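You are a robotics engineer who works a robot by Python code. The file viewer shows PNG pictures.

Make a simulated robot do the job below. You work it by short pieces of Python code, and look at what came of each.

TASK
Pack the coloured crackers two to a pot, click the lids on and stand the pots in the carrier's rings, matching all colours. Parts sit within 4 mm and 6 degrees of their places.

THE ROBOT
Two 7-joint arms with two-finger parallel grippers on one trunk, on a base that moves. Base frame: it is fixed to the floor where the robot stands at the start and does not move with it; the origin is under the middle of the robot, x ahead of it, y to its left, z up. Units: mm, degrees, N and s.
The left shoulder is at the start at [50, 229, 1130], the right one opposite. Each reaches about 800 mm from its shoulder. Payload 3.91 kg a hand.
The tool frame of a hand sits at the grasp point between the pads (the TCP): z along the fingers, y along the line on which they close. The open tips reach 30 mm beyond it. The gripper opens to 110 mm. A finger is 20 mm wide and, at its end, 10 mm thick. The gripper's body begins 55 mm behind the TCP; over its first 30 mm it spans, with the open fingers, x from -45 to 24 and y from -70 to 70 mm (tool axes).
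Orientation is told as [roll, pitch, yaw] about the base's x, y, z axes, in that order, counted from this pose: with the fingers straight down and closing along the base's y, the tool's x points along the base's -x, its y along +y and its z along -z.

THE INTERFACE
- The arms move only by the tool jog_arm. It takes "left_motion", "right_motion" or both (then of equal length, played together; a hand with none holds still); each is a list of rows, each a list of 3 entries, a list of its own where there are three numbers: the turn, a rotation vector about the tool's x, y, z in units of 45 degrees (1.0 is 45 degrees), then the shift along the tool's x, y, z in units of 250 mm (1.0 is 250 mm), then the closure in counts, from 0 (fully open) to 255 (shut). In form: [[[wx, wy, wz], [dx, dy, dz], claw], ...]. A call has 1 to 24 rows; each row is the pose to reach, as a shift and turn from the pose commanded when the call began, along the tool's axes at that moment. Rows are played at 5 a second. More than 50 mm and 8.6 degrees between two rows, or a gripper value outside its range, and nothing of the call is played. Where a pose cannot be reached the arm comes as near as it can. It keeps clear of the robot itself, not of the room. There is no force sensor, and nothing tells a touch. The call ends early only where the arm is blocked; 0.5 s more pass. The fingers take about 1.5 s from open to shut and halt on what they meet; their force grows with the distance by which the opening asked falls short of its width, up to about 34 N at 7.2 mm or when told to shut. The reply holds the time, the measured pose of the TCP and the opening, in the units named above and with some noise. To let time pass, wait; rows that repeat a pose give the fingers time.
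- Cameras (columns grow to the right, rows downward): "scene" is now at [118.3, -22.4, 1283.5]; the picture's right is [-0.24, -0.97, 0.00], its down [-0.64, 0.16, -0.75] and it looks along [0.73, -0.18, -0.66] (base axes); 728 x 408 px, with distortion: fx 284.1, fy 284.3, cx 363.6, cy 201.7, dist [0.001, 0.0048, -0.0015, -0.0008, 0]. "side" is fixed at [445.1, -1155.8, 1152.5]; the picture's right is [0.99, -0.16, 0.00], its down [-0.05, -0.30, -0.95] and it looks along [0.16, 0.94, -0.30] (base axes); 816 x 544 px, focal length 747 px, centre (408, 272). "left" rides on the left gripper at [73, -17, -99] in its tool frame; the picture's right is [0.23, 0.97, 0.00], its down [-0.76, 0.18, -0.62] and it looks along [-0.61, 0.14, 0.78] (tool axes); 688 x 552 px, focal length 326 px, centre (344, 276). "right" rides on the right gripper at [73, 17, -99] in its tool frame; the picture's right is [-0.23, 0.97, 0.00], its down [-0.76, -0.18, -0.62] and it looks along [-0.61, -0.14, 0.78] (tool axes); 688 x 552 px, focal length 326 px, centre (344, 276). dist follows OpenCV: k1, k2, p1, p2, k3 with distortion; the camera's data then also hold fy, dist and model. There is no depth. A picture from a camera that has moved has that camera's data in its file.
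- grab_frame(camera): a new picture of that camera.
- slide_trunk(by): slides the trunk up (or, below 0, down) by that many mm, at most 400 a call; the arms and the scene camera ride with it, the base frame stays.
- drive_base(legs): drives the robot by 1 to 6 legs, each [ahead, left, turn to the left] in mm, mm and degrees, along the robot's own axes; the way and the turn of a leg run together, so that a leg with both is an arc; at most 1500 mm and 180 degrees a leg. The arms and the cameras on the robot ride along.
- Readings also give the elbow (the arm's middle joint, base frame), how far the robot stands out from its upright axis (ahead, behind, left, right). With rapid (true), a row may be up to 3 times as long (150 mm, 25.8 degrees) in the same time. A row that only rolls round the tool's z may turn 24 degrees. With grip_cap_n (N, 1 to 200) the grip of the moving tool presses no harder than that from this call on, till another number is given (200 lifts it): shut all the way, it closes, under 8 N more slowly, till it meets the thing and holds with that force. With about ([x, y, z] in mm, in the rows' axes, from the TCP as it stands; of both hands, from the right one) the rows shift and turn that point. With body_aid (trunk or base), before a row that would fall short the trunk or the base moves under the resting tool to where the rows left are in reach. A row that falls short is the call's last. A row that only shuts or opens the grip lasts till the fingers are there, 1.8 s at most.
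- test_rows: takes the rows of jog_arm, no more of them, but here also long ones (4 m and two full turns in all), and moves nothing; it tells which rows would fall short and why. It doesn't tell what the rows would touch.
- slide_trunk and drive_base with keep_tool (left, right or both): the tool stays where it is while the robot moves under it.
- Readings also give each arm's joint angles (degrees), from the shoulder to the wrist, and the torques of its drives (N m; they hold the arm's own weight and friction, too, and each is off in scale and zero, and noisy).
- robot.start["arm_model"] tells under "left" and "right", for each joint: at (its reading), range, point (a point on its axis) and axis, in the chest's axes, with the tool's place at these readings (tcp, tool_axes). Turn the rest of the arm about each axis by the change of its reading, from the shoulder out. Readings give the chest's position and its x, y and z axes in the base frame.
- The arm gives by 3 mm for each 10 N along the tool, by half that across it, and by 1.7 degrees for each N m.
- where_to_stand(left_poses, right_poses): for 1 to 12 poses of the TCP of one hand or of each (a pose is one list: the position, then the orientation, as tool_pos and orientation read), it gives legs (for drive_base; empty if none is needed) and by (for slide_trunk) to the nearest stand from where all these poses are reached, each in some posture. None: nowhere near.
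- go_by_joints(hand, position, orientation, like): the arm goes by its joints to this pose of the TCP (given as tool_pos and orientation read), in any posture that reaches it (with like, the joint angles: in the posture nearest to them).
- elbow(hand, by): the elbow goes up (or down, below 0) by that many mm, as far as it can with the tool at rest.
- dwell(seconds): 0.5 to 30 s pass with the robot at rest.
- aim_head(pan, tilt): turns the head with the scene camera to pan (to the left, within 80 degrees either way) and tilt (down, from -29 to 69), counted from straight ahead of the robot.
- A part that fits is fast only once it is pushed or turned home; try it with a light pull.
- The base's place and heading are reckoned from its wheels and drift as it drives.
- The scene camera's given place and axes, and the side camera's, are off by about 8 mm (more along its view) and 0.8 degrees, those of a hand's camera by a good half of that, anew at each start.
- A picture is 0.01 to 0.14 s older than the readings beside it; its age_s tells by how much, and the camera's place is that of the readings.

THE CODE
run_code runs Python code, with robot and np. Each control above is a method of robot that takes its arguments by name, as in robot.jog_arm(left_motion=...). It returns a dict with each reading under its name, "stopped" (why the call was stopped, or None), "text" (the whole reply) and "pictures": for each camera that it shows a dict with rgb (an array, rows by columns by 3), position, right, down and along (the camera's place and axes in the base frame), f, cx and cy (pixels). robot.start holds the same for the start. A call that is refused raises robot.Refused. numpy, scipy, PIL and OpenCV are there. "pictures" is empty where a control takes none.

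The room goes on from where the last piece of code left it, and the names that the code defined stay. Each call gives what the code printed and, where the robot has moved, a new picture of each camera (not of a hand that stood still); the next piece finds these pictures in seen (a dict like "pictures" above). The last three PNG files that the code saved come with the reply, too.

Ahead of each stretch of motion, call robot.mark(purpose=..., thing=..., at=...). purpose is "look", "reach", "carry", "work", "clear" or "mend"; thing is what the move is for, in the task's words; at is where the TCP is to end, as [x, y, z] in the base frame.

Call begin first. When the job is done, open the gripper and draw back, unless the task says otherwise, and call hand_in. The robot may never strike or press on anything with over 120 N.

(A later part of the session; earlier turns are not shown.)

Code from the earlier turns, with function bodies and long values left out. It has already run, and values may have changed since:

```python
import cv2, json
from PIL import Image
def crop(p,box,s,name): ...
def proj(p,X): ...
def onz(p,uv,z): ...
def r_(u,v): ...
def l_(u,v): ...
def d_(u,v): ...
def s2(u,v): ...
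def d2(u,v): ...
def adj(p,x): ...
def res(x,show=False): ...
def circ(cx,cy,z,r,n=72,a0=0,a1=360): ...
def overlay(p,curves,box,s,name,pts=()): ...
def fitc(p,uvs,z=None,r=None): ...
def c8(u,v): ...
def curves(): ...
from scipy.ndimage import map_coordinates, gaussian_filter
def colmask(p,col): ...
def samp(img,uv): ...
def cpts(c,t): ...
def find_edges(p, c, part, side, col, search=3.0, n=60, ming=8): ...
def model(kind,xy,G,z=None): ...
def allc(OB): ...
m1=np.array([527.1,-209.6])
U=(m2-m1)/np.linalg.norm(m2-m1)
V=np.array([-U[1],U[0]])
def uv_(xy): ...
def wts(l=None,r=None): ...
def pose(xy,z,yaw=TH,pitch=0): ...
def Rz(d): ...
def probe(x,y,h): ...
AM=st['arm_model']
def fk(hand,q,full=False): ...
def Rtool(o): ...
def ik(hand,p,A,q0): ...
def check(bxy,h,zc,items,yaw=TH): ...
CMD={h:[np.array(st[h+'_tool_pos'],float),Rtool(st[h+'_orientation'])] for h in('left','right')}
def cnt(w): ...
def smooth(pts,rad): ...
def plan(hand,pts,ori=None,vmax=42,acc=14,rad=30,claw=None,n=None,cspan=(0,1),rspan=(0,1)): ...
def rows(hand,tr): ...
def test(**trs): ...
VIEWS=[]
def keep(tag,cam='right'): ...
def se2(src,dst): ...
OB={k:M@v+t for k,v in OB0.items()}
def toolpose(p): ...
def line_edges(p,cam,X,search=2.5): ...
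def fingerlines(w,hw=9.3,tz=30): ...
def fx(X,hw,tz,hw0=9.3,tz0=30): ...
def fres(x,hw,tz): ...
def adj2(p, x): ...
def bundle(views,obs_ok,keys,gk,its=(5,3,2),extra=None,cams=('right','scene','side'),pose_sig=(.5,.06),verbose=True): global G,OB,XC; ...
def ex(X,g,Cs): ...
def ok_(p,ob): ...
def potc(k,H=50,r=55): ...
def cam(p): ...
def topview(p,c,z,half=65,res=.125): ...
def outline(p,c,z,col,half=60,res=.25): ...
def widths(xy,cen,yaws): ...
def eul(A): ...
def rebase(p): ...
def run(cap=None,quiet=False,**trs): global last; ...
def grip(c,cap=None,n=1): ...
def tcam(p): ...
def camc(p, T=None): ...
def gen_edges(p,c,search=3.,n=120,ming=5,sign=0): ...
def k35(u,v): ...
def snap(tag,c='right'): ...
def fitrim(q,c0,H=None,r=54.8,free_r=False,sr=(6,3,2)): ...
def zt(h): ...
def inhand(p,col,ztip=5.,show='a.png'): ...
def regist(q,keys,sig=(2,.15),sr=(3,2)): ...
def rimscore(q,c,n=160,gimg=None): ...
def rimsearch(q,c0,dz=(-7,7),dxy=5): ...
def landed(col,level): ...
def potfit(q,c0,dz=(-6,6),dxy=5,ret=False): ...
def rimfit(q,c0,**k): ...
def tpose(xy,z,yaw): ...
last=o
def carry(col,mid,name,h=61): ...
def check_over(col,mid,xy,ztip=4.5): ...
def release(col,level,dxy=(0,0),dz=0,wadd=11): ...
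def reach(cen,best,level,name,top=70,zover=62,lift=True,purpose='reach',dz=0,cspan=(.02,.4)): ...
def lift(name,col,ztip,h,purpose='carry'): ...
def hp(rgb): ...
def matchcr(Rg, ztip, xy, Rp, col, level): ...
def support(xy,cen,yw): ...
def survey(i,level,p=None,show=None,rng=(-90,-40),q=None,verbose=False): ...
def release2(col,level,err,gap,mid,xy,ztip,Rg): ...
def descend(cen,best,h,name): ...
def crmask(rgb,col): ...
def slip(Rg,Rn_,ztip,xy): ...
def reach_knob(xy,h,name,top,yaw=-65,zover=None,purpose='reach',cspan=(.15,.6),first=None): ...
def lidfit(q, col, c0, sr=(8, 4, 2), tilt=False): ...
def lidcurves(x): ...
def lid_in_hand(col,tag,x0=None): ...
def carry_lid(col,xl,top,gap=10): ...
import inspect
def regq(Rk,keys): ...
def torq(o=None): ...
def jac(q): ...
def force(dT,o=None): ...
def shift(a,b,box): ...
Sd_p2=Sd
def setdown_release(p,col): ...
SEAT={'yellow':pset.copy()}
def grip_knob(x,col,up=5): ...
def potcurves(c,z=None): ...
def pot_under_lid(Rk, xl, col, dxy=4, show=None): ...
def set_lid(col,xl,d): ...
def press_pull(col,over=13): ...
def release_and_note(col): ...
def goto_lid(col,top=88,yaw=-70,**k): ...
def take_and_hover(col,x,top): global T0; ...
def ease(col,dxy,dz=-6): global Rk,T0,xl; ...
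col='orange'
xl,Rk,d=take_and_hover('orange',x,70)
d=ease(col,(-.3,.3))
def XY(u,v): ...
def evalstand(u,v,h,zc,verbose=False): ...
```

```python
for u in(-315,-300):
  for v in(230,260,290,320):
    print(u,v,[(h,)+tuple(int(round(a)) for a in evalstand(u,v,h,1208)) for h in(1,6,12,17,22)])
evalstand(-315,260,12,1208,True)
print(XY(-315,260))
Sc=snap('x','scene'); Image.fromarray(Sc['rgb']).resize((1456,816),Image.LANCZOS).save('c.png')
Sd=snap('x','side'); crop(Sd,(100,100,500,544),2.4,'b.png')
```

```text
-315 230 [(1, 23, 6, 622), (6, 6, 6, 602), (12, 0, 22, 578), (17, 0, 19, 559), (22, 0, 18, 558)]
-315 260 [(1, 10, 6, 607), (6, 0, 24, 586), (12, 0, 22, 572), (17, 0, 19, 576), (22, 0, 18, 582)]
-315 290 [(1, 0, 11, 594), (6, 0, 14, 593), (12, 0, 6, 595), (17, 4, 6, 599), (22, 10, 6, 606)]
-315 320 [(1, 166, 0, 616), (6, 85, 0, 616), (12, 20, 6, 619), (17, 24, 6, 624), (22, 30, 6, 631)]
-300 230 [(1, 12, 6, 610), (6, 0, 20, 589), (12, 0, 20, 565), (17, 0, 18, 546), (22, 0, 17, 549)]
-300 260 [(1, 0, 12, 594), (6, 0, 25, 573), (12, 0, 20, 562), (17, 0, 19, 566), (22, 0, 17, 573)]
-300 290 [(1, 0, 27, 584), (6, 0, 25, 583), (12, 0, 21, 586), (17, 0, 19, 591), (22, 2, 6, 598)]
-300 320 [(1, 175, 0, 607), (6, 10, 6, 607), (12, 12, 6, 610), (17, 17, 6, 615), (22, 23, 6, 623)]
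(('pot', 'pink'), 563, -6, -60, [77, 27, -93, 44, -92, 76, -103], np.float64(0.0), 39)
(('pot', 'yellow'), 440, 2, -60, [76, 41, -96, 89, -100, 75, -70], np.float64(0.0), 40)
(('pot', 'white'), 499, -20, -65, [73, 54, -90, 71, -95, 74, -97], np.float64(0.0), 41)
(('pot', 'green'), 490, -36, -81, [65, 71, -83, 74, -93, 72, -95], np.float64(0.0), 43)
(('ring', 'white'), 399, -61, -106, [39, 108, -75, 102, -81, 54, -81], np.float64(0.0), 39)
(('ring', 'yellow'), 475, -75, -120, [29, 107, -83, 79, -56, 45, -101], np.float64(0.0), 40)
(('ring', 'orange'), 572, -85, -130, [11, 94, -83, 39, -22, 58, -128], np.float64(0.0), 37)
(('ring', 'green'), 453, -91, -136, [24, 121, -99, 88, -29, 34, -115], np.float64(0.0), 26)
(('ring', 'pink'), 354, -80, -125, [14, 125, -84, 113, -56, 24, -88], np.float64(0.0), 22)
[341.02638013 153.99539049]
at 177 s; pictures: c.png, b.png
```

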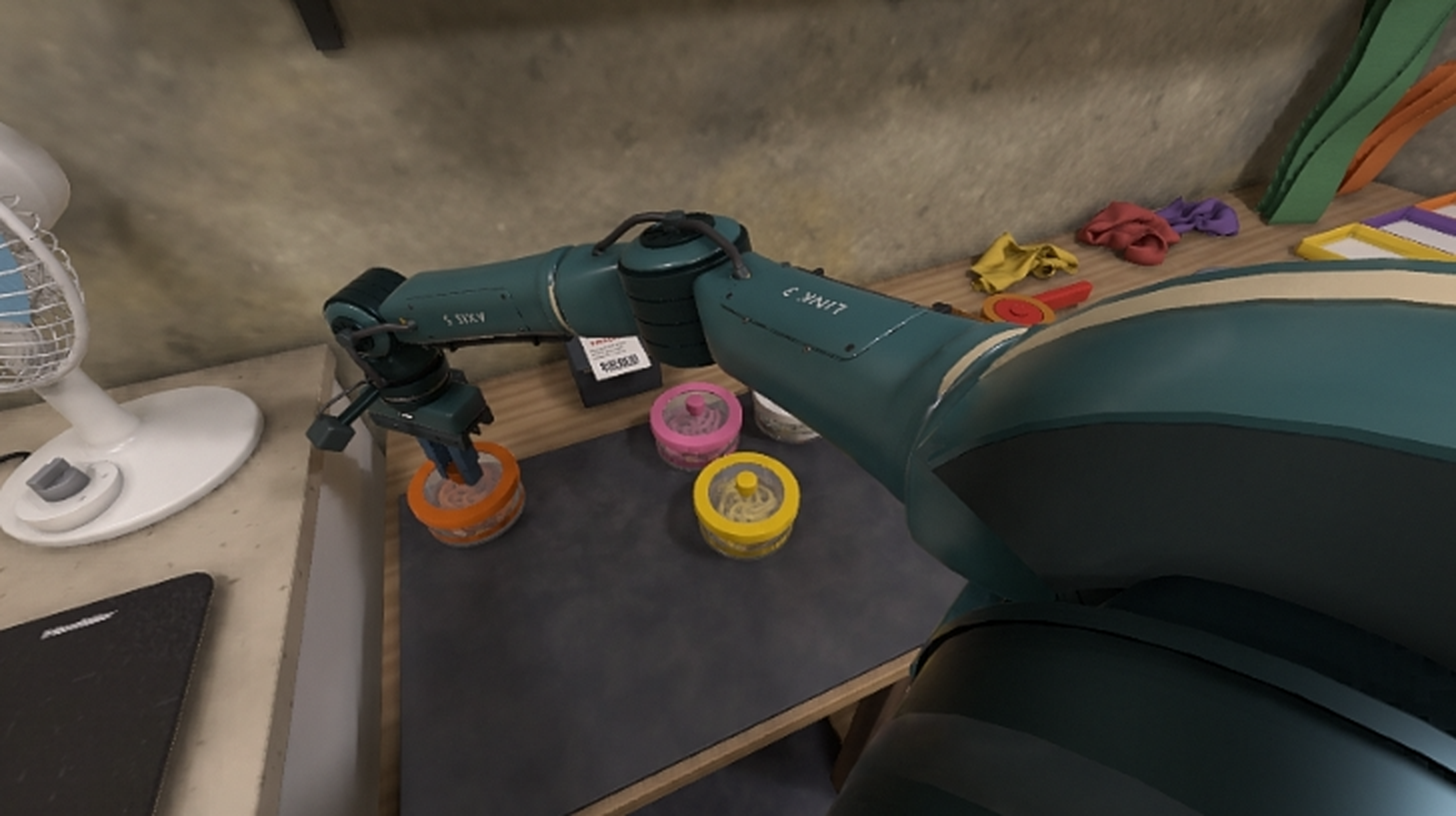

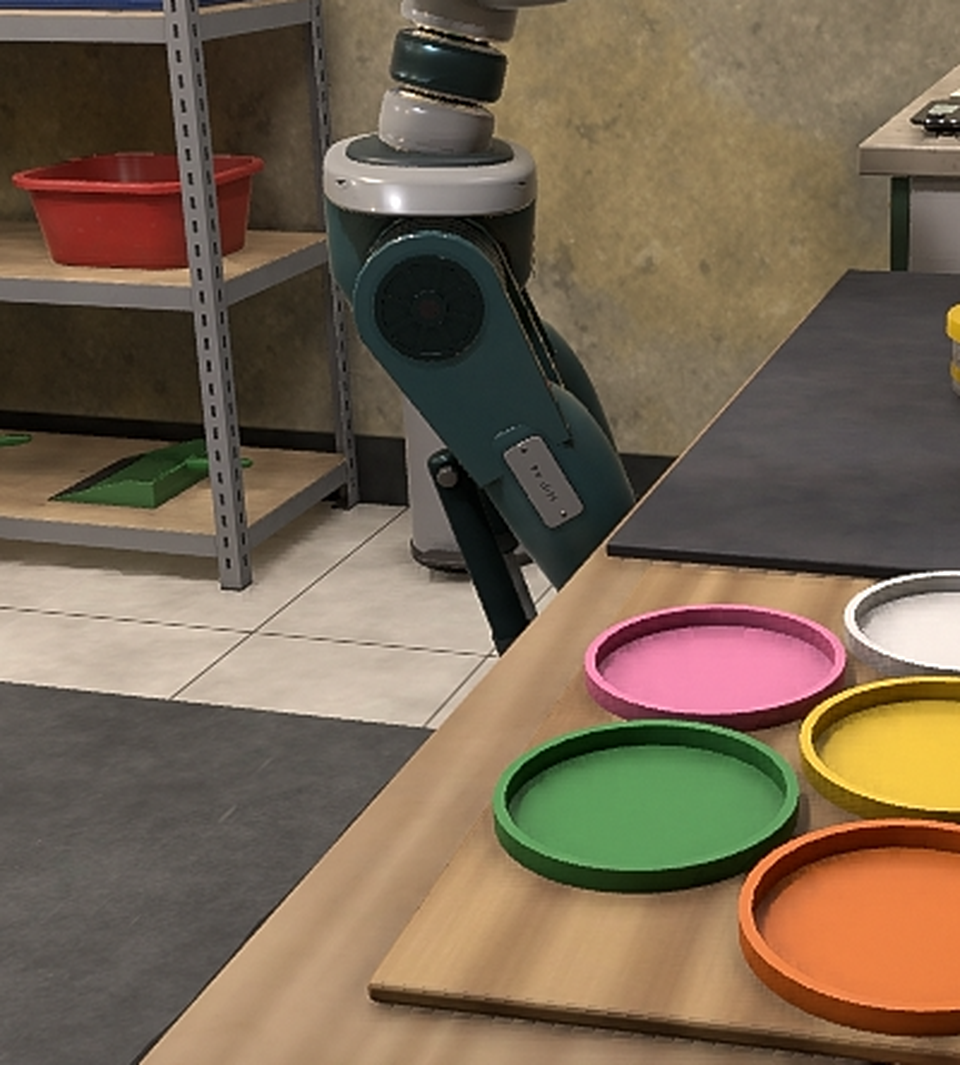

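```python
BB=XY(-317,257); HB=12.; B0=np.array(last['robot x, y, heading'][:2]); H0=last['robot x, y, heading'][2]
print('dispenser',[ (onz(cam(Sd),np.array([[643,378.]]),z)[0]).round() for z in(830,845)])
rel=Rz(-HB)@np.r_[OB['ring','orange']-BB,0]; w_=(Rz(H0)@rel)[:2]+B0; print(BB,rel,w_)
p=CMD['right'][0]; zs=SEAT['orange'][2]; dr=(w_-p[:2])/np.linalg.norm(w_-p[:2])
pts=[np.r_[p[:2],zs+35],np.r_[p[:2]+dr*130,zs+97],np.r_[p[:2]+dr*480,zs+97],np.r_[w_,zs+45]]
tr=plan('right',pts,ori=[0,0,-110+H0],vmax=45,acc=10,rad=[22,50,80],rspan=(.15,.95)); print(len(tr))
print(test(right=tr)['text'])
for P_,A_,c_ in tr: print(P_.round(),round(P_[2]-zs),[int(np.linalg.norm(P_[:2]-OB['pot',c])) for c in('pink','yellow','white','green')])
```

```text
dispenser [array([ 797., -514.,  830.]), array([ 781., -544.,  845.])]
[338.00071728 152.03443044] [ 105.37968968 -797.26861538    0.        ] [ 610.21205649 -373.4216912 ]
23
every row is in reach
[1108.  255.  889.] 14 [277, 319, 419, 559]
[1104.  251.  908.] 32 [271, 313, 414, 553]
[1090.  233.  924.] 49 [249, 291, 392, 531]
[1068.  205.  941.] 65 [216, 257, 358, 497]
[1044.  174.  958.] 83 [179, 219, 320, 460]
[1018.  142.  970.] 94 [141, 179, 281, 420]
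[991. 108. 972.] 97 [106, 139, 241, 380]
[964.  74. 972.] 97 [79, 102, 202, 340]
[937.  40. 972.] 97 [71, 73, 166, 301]
[910.   6. 972.] 97 [86, 63, 133, 264]
[883. -28. 972.] 97 [117, 80, 109, 229]
[856. -63. 972.] 97 [154, 112, 99, 197]
[829. -97. 971.] 96 [194, 149, 107, 170]
[ 802. -130.  968.] 93 [234, 190, 129, 152]
[ 776. -164.  963.] 88 [276, 231, 161, 144]
[ 749. -198.  956.] 81 [318, 272, 196, 149]
[ 722. -232.  950.] 74 [359, 314, 234, 165]
[ 696. -265.  943.] 67 [402, 356, 274, 189]
[ 669. -299.  936.] 60 [444, 398, 314, 220]
[ 646. -329.  930.] 54 [481, 436, 350, 250]
[ 628. -351.  925.] 50 [510, 464, 378, 274]
[ 616. -366.  922.] 47 [529, 483, 396, 290]
[ 610. -373.  920.] 45 [538, 493, 405, 298]
at 177 s; pictures: scene, side
```

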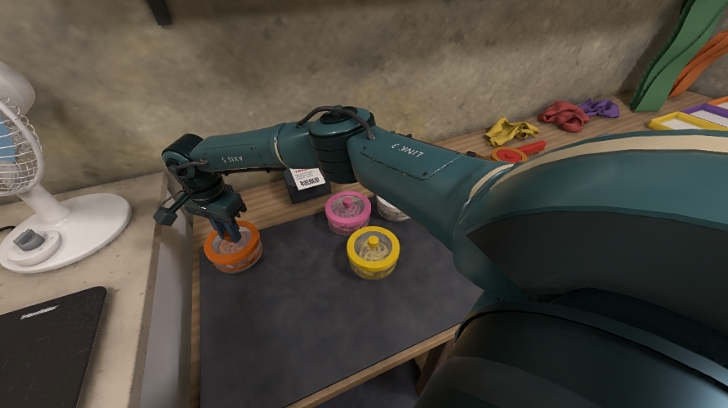

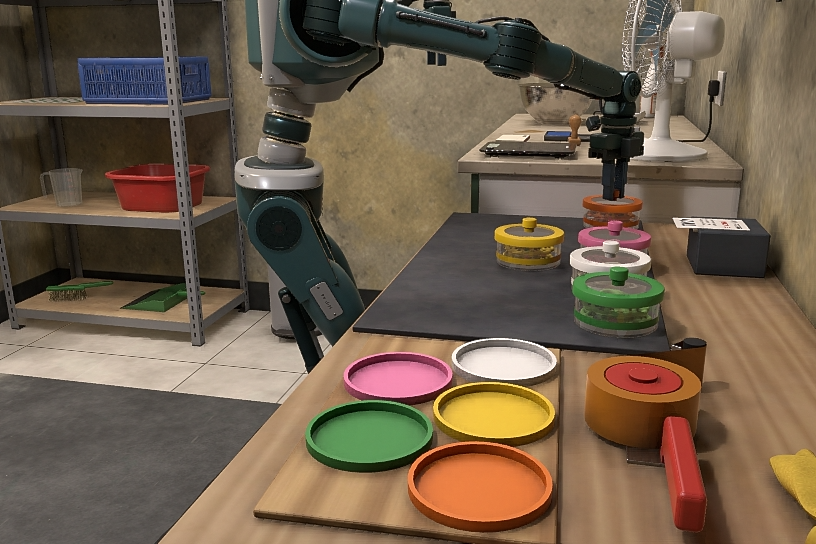

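```python
robot.mark(purpose='carry',thing='orange pot',at=[*OB['ring','orange'].tolist(),float(zs)])
o=run(right=tr)
xl,Rk=lid_in_hand('orange','orange swung',xl)
Sd=snap('x','side'); crop(Sd,(250,220,650,544),3,'b.png'); Image.fromarray(Rk['rgb']).resize((1376,1104),Image.LANCZOS).save('a.png')
print(o['text'])
```

```text
right 23 rows t 181.6 at [ 609.5 -374.6  920.9] err [-0.7 -1.2  0.6] [0.1, 0.1, -108.9] w 22.5 q [92, 105, -118, 44, -71, 72, -134] chest z 1210.0
orange swung cam hand minus cmd [2.9 1.3 0.3] [   0.16    0.21 -109.09]
lid in hand [  0.37   1.12 -34.47   1.34   0.16] 106 92
time_s: 181.6
left_tool_pos: [830.7, 701.8, 1135.8]
left_orientation: [-0.1, -0.1, 0.6]
left_gripper_width: 110.0
left_joint angles: [109.9, 69.8, -87.8, 126.2, -71.9, 102.5, -121.4]
left_joint torques: [7.73, -1.69, 3.96, -1.4, -0.07, 0.06, -0.12]
left_elbow: [658.6, 939.1, 1252.2]
right_tool_pos: [609.5, -374.6, 920.9]
right_orientation: [0.1, 0.1, -108.9]
right_gripper_width: 22.5
right_joint angles: [92.5, 104.6, -117.9, 44.2, -71.2, 72.0, -133.6]
right_joint torques: [-0.42, 0.9, 3.49, -0.44, -0.11, -0.2, -0.12]
right_elbow: [493.7, -109.9, 1195.6]
right joints allow a turn about the tool's z of: [310.0, -40.0]
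trunk travel left (down, up): [-430.0, 73.0]
robot x, y, heading: [495.1, 422.5, 0.7]
stands out: [383.0, 295.0, 575.0, 846.0]
chest position: [497.4, 422.3, 1210.0]
chest axes: [[0.9999, 0.0124, 0.0], [-0.0124, 0.9999, 0.0001], [0.0, -0.0001, 1.0]]
head pan, tilt: [-48.0, 43.0]
at 182 s; pictures: scene, right, side, b.png, a.png
```

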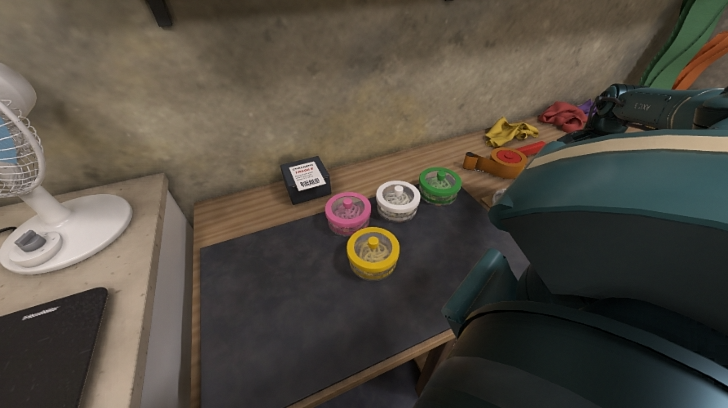

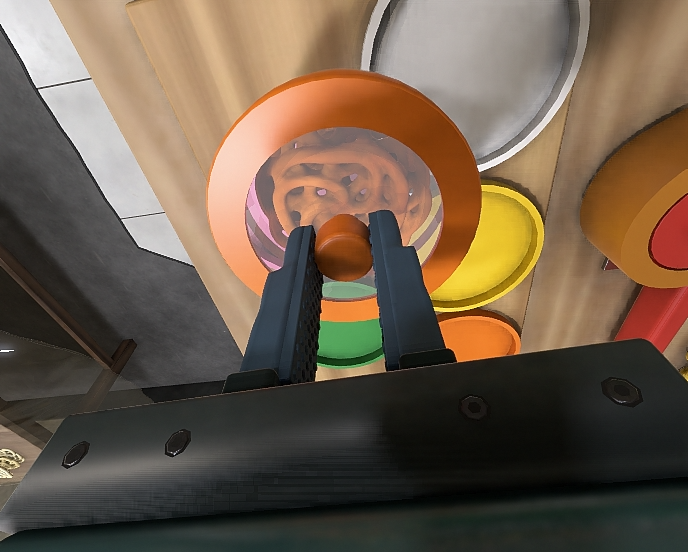

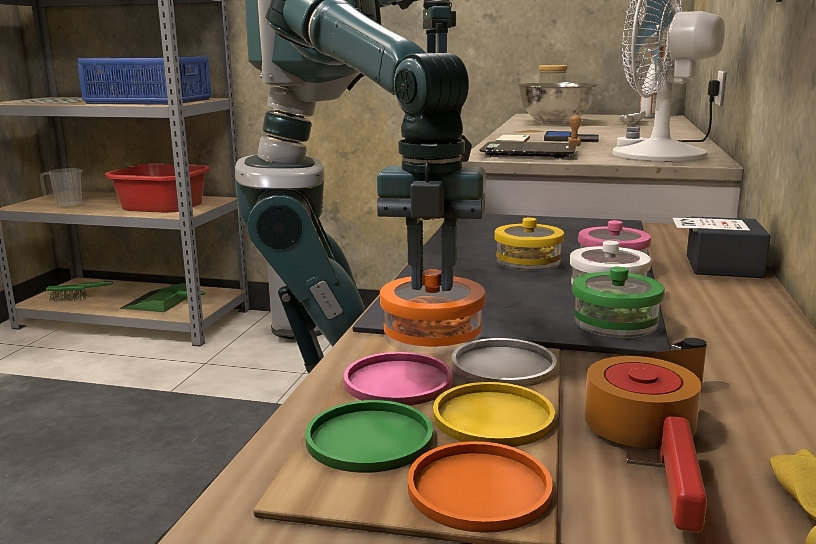

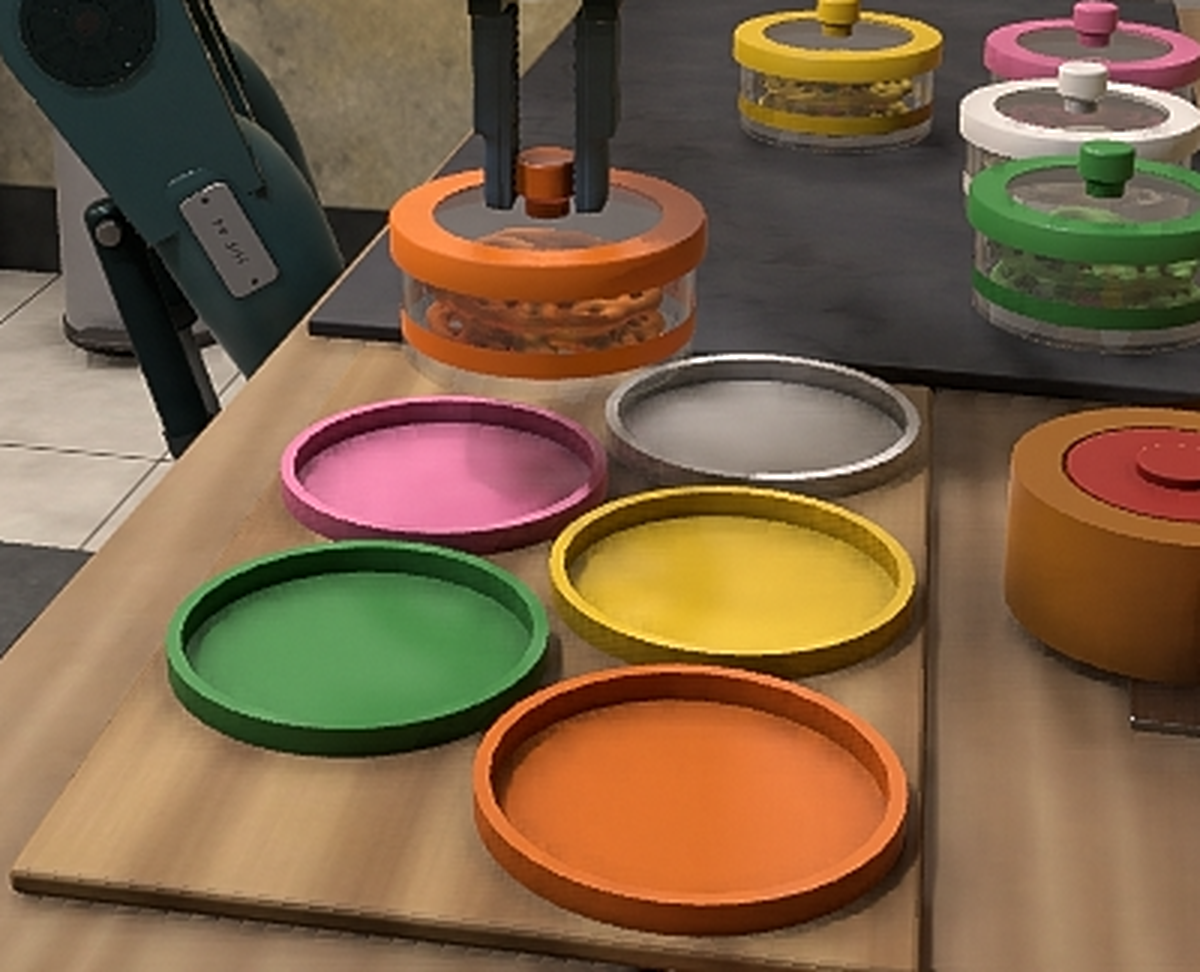

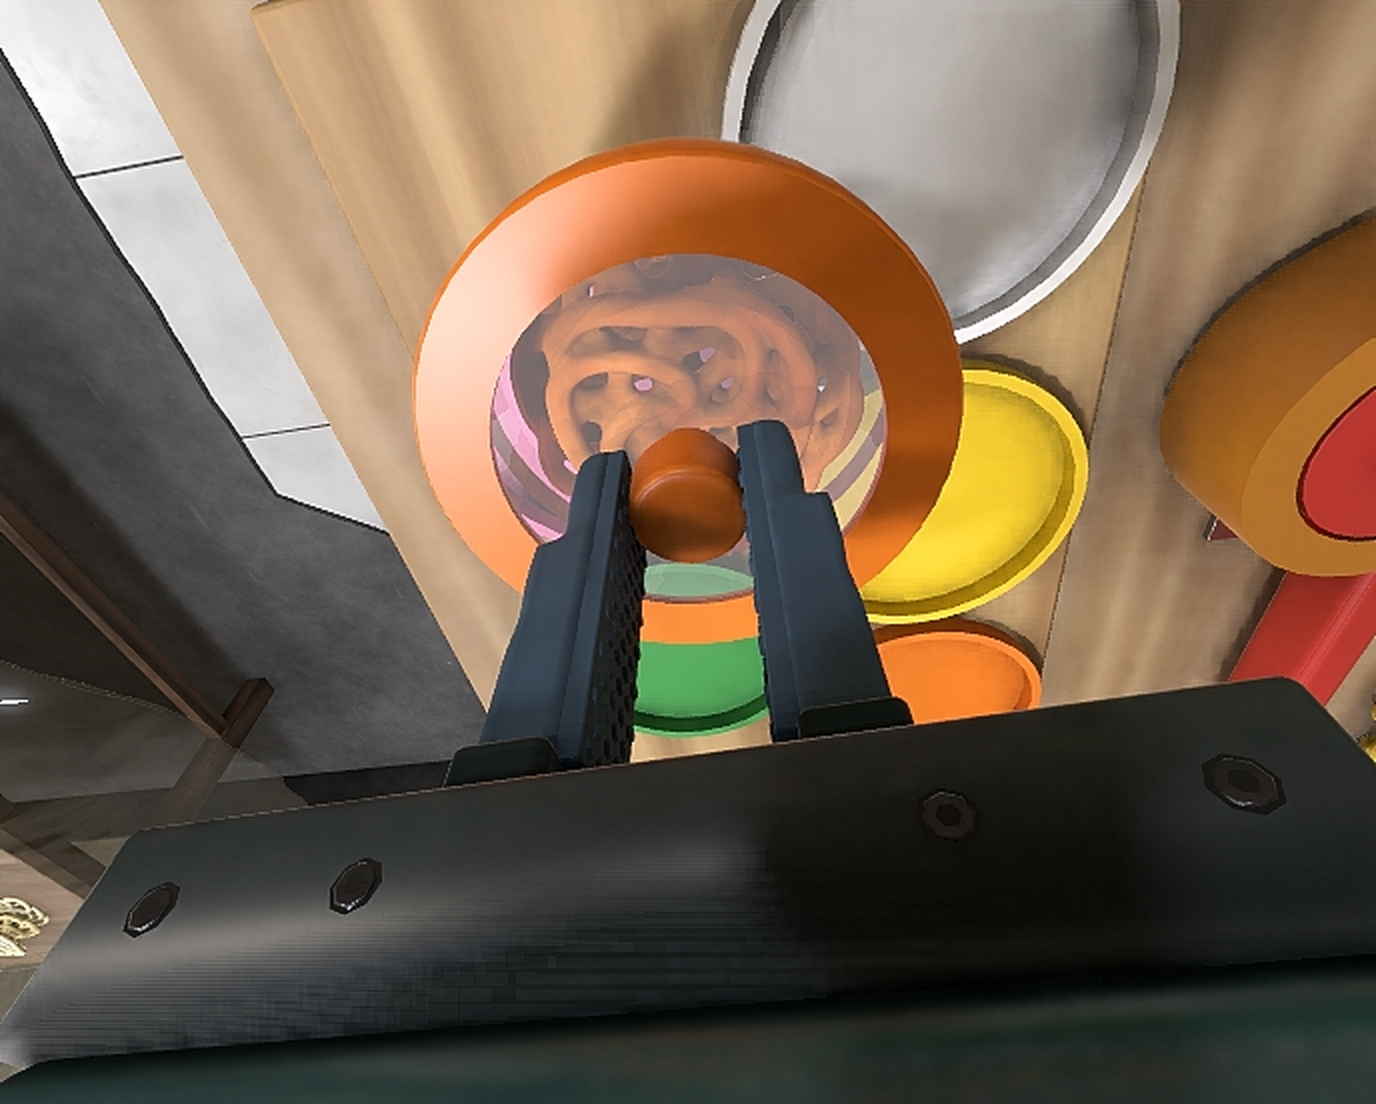

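```python
th=HB-H0; D=Rz(-H0)@np.r_[BB-B0,0]; L=Rz(-th/2)@D*np.radians(th)/(2*np.sin(np.radians(th/2))); print(L,th)
Sc_before=snap('before drive','scene'); before=last
o=robot.drive_base(legs=[[float(L[0]),float(L[1]),float(th)]]); last=o; print(o['text'])
```

```text
[-186.35126277 -251.83872592    0.        ] 11.3
time_s: 184.6
left_tool_pos: [613.6, 486.5, 1135.7]
left_orientation: [0.0, 0.0, 11.9]
left_gripper_width: 110.0
left_joint angles: [109.9, 69.7, -87.8, 126.2, -71.9, 102.5, -121.4]
left_joint torques: [7.29, -1.14, 4.28, -1.75, -0.03, 0.03, -0.12]
left_elbow: [400.7, 686.8, 1254.2]
right_tool_pos: [605.5, -609.5, 922.9]
right_orientation: [0.2, 0.2, -97.9]
right_gripper_width: 22.5
right_joint angles: [92.4, 104.6, -117.8, 44.4, -71.4, 72.0, -133.3]
right_joint torques: [-0.77, 1.3, 3.48, -0.6, -0.04, -0.14, -0.15]
right_elbow: [440.7, -375.9, 1196.9]
trunk travel left (down, up): [-430.0, 73.0]
robot x, y, heading: [341.3, 151.3, 11.7]
stands out: [384.0, 295.0, 575.0, 846.0]
chest position: [340.5, 150.5, 1211.6]
chest axes: [[0.9786, 0.2059, -0.0003], [-0.2059, 0.9786, -0.0001], [0.0002, 0.0002, 1.0]]
head pan, tilt: [-48.0, 43.0]
at 185 s; pictures: scene, right, left, side
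```

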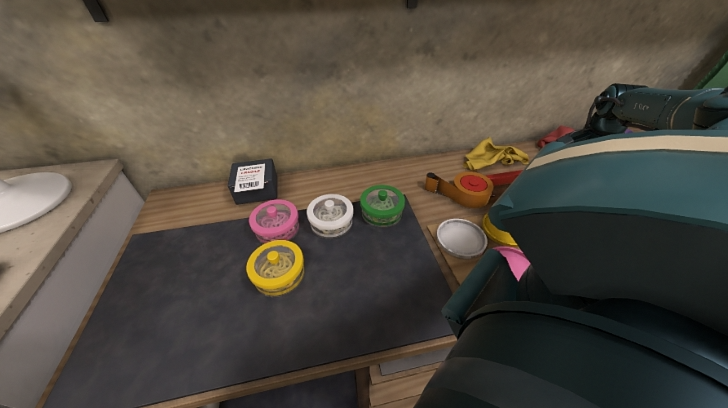

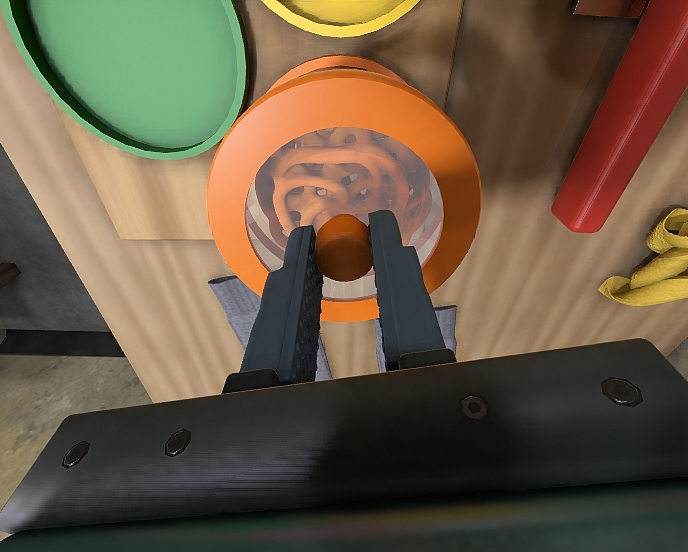

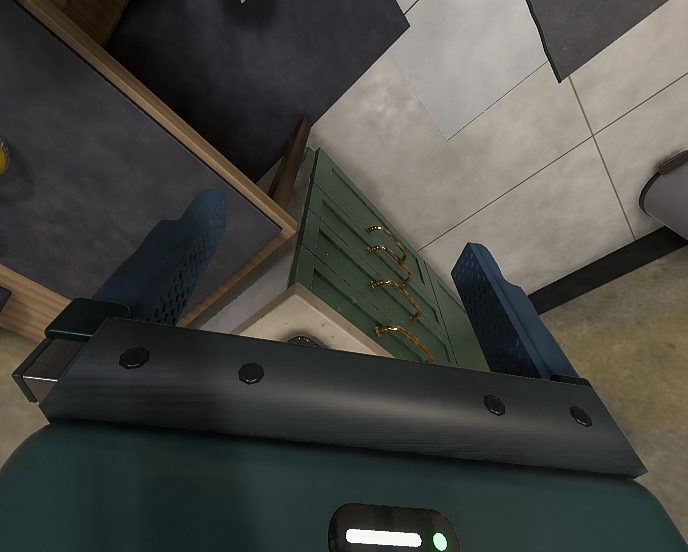

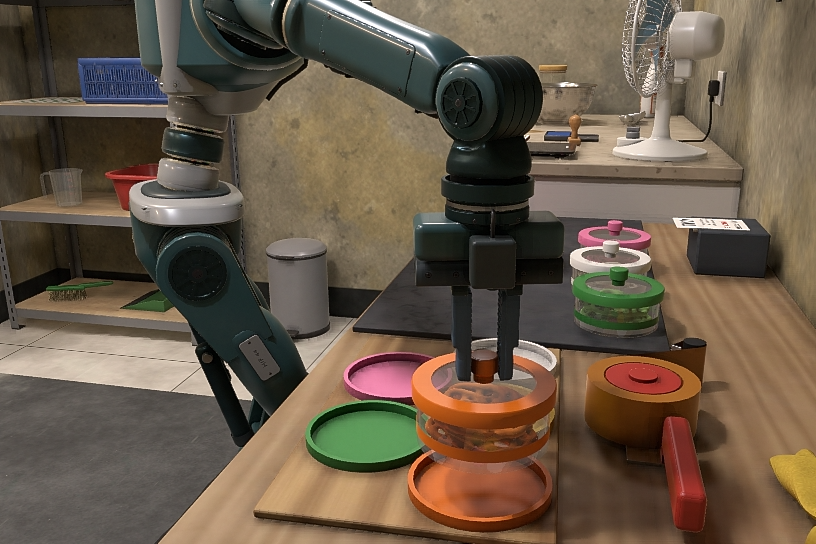

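```python
dth=11.15; Rd=Rz(dth)
for h in('left','right'):
    e=np.array(before[h+'_tool_pos'])-CMD[h][0]
    CMD[h]=[np.array(o[h+'_tool_pos'])-Rd@e,Rd@CMD[h][1]]
    pb=Rd@np.r_[(np.array(before[h+'_tool_pos'])-e)[:2]-[495.1,422.5],0]+[341.3,151.3,0]; print(h,CMD[h][0],pb)
CMD['right'][0][2]=zs+45
print(eul(CMD['right'][1]))
OB_A={k:np.array(v).copy() for k,v in OB.items()}
RC=['white','yellow','orange','pink','green']
Sclear=Sd_p2   # side picture with all rings in sight
def ringcurves(c,zb,RG): return [circ(*c,zb+RG[2],RG[0]),circ(*c,zb+RG[2],RG[1]),circ(*c,zb,RG[0]),circ(*c,zb+RG[3],RG[1])]
RG=np.array([61.3,56.9,9.5,.5])
qs,xs=regist(cam(Sclear),[('ring',c) for c in RC],sig=(15,1.),sr=(8,5,3,2)); print(xs.round(2))
overlay(qs,sum([ringcurves(OB['ring',c],786.5,RG) for c in RC],[]),(290,325,570,535),5,'a.png')
V1=[v for v in VIEWS if v['tag']=='green hover'][-1]; V2=[v for v in VIEWS if v['tag']=='orange swung'][-1]
overlay(camc(V1),sum([ringcurves(OB['ring',c],785,RG) for c in RC],[]),(0,190,220,460),4.5,'b.png')
overlay(camc(V2),sum([ringcurves(OB['ring',c],786,RG) for c in RC],[]),(230,0,610,380),3.3,'c.png')
```

```text
left [ 613.26129382  484.59861153 1135.9       ] [616.21606294 488.32435867   0.        ]
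right [ 605.97075664 -608.2062364   922.27637338] [ 608.15316378 -607.33793278    0.        ]
[  0.     0.   -98.15]
[ 0.45 -0.56 -0.32  0.04  0.02 -0.04]
at 185 s; pictures: a.png, b.png, c.png
```

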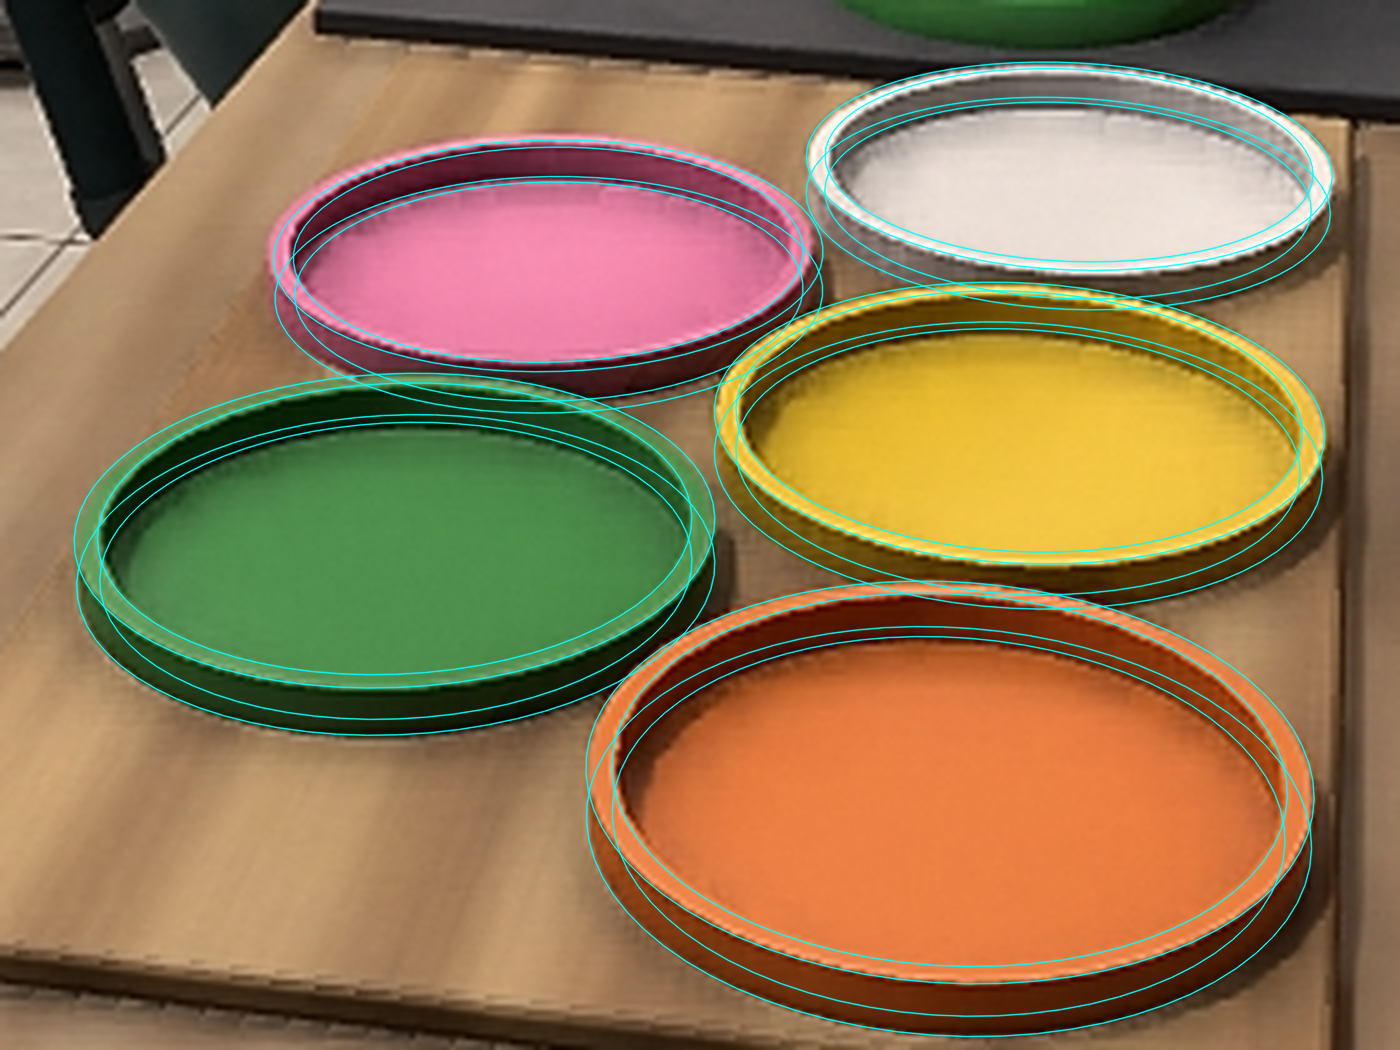

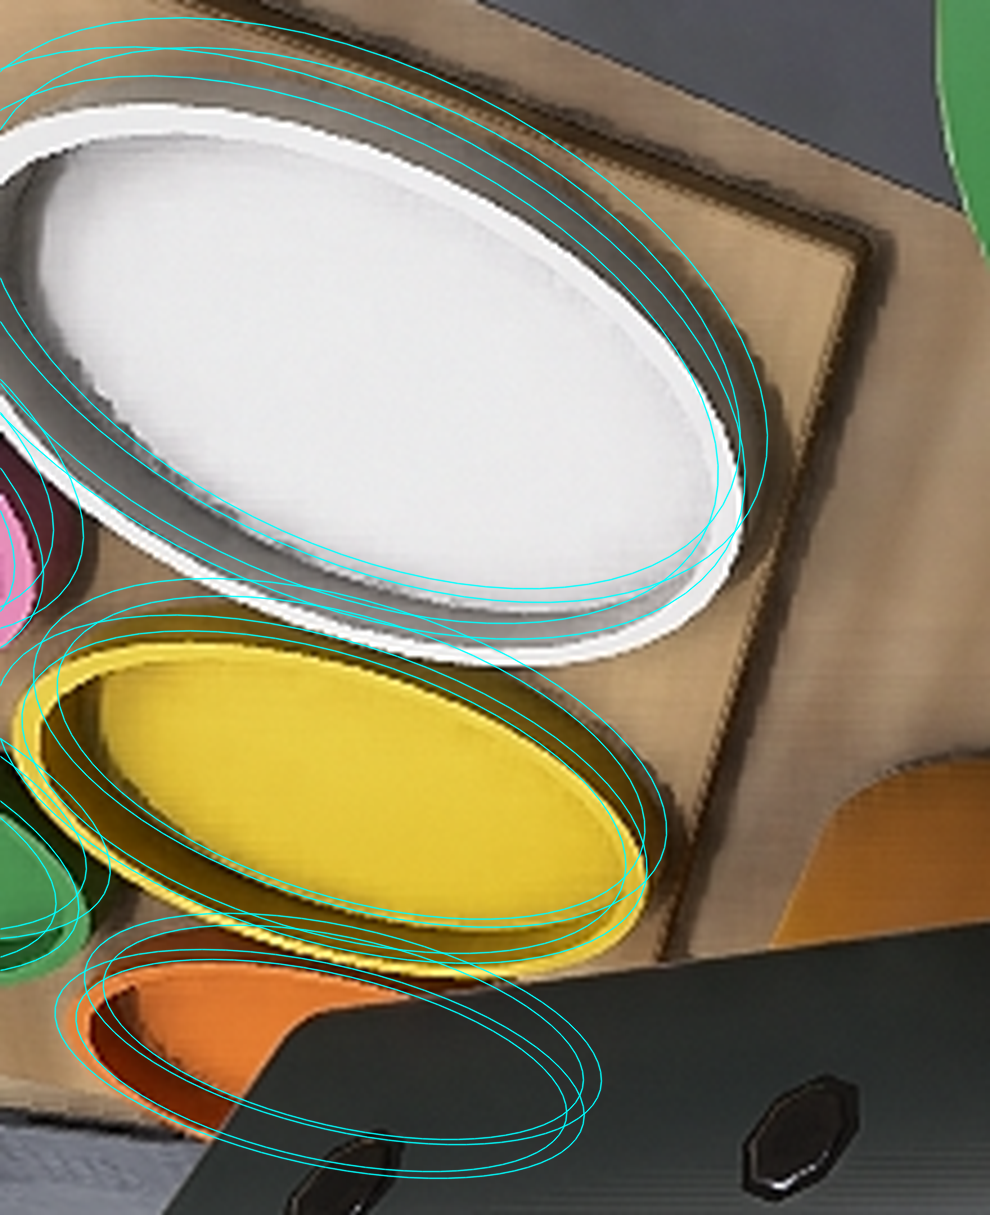

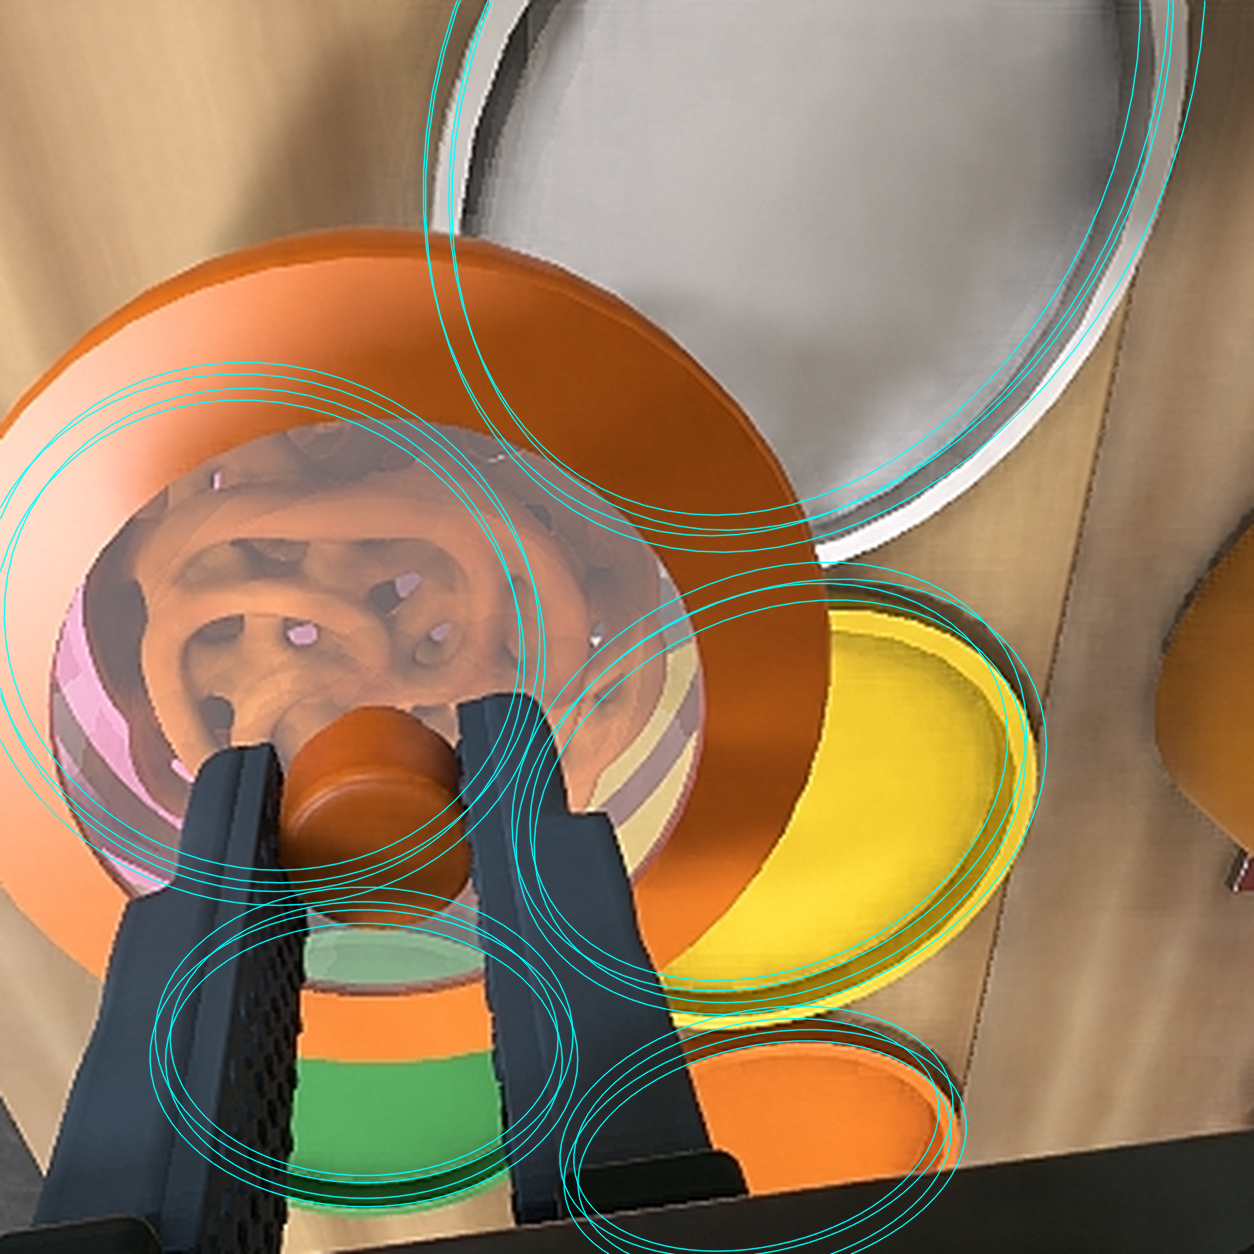

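```python
def occl(p,xl=None,extra=(),closed=True):
    H,W=p['rgb'].shape[:2]; m=np.ones((H,W),np.uint8)
    if xl is not None:
        q=tcam(p); cvs=lidcurves(xl); pts=[proj(q,cvs[0]),proj(q,cvs[1])]
        cv2.fillPoly(m,[cv2.convexHull(np.vstack(pts).astype(np.float32)).round().astype(np.int32)],0)
    fing=[(220,400),(245,310),(265,270),(284,222),(318,222),(325,210),(365,205),(400,205),(418,243),(440,320),(460,350)] if closed else [(182,400),(205,370),(236,280),(262,228),(295,225),(388,200),(422,200),(450,240),(505,345)]
    cv2.fillPoly(m,[np.array(fing+[(645,334),(688,370),(688,552),(0,552),(0,500),(58,412)])],0)
    for e in extra: cv2.fillPoly(m,[np.array(e,np.int32)],0)
    return cv2.erode(m,np.ones((3,3),np.uint8),iterations=2).astype(float)
def ring_edges(q,m,cen,zt_,RG,sr,cols=RC):
    E=[]
    for c in cols:
        for j in(0,1):
            cc=(*cen[c],zt_,RG[j])
            if ((cpts(cc,np.linspace(0,6.28,24))-q['position'])@q['along']).min()<15: continue
            t_,uv,nr=gen_edges(q,cc,sr,n=120,ming=10)
            if len(t_)==0: continue
            ok=samp(m,uv)>.9
            E+=[(c,j,a,b,d) for a,b,d in zip(t_[ok],uv[ok],nr[ok])]
    return E
def ring_coarse(q,m,cen,zt_,RG,rng=12,step=1.,dzs=(-4,-2,0,2,4),cols=RC):
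    f=gaussian_filter(q['rgb'].astype(float),(.8,.8,0)); t=np.linspace(0,2*np.pi,60,endpoint=False); H,W=m.shape
    ax=np.arange(-rng,rng+.01,step); Ds=np.stack(np.meshgrid(ax,ax,dzs,indexing='ij'),-1).reshape(-1,3); tot=0
    for c in cols:
        for j in(0,1):
            cc=(*cen[c],zt_,RG[j]); X=cpts(cc,t); keep=(X-q['position'])@q['along']>30
            if not keep.any(): continue
            uv=proj(q,X); tg=proj(q,cpts(cc,t+.01))-uv; tg/=np.linalg.norm(tg,axis=1)[:,None]; nr=np.stack([tg[:,1],-tg[:,0]],1)[keep]; X=X[keep]
            uv=proj(q,(X[None]+Ds[:,None]).reshape(-1,3)).reshape(len(Ds),-1,2)
            ins=(uv[...,0]>3)&(uv[...,0]<W-4)&(uv[...,1]>3)&(uv[...,1]<H-4); uv=np.clip(uv,2,[W-3,H-3])
            tot=tot+(np.clip(np.linalg.norm(samp(f,uv+1.*nr)-samp(f,uv-1.*nr),axis=2),0,30)*ins*(samp(m,uv)>.9)).sum(1)
    d=Ds[tot.argmax()]; far=np.linalg.norm((Ds-d)[:,:2],axis=1)>3
    return d,tot.max().round(),(tot[far].max().round() if far.any() else 0)
cen={c:OB_A['ring',c].copy() for c in RC}; ZT=786.5+9.5
V0=snap('orange over ring'); xl,_=lid_in_hand('orange','x',xl)
def byt(t): return [v for v in VIEWS if v['tag']==t][-1]
VS=[(byt('green hover'),np.array([-.06,.13,-36.15,.68,.45]),True),(byt('green pull'),np.array([-.06,.13,-36.15,.68,.45]),True),(byt('white hover'),np.array([-.24,.62,-35.15,.9,.4]),True),(byt('green knob'),None,False),(V2,np.array([.37,1.12,-34.47,1.3,.16]),True),(V0,xl,True)]
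QS=[]
for p,x_,cl in VS:
    q=camc(p); m=occl(p,x_,closed=cl,extra=[[(200,70),(490,70),(490,330),(200,330)]] if x_ is None else ())
    d,s1,s2=ring_coarse(q,m,cen,ZT,RG); print(p['tag'],d,s1,s2)
    q['position']=q['position']-d; QS.append((q,m))
overlay(QS[-1][0],sum([ringcurves(cen[c],786.5,RG)[:2] for c in RC],[]),(0,0,500,340),2.7,'a.png')
```

```text
orange over ring cam hand minus cmd [2.5 0.8 0.5] [  0.21   0.15 -97.84]
x cam hand minus cmd [2.5 0.8 0.5] [  0.21   0.15 -97.84]
lid in hand [  0.13   1.17 -34.58   1.13  -0.36] 120 90
green hover [ -4. -11.  -4.] 8024.0 7510.0
green pull [12.  1. -4.] 5630.0 5344.0
white hover [ -5. -10.  -4.] 5775.0 5725.0
green knob [0. 0. 2.] 2102.0 2098.0
orange swung [-3. -7. -2.] 3975.0 3331.0
orange over ring [-4. -5. -2.] 3174.0 2217.0
at 185 s; pictures: a.png
```

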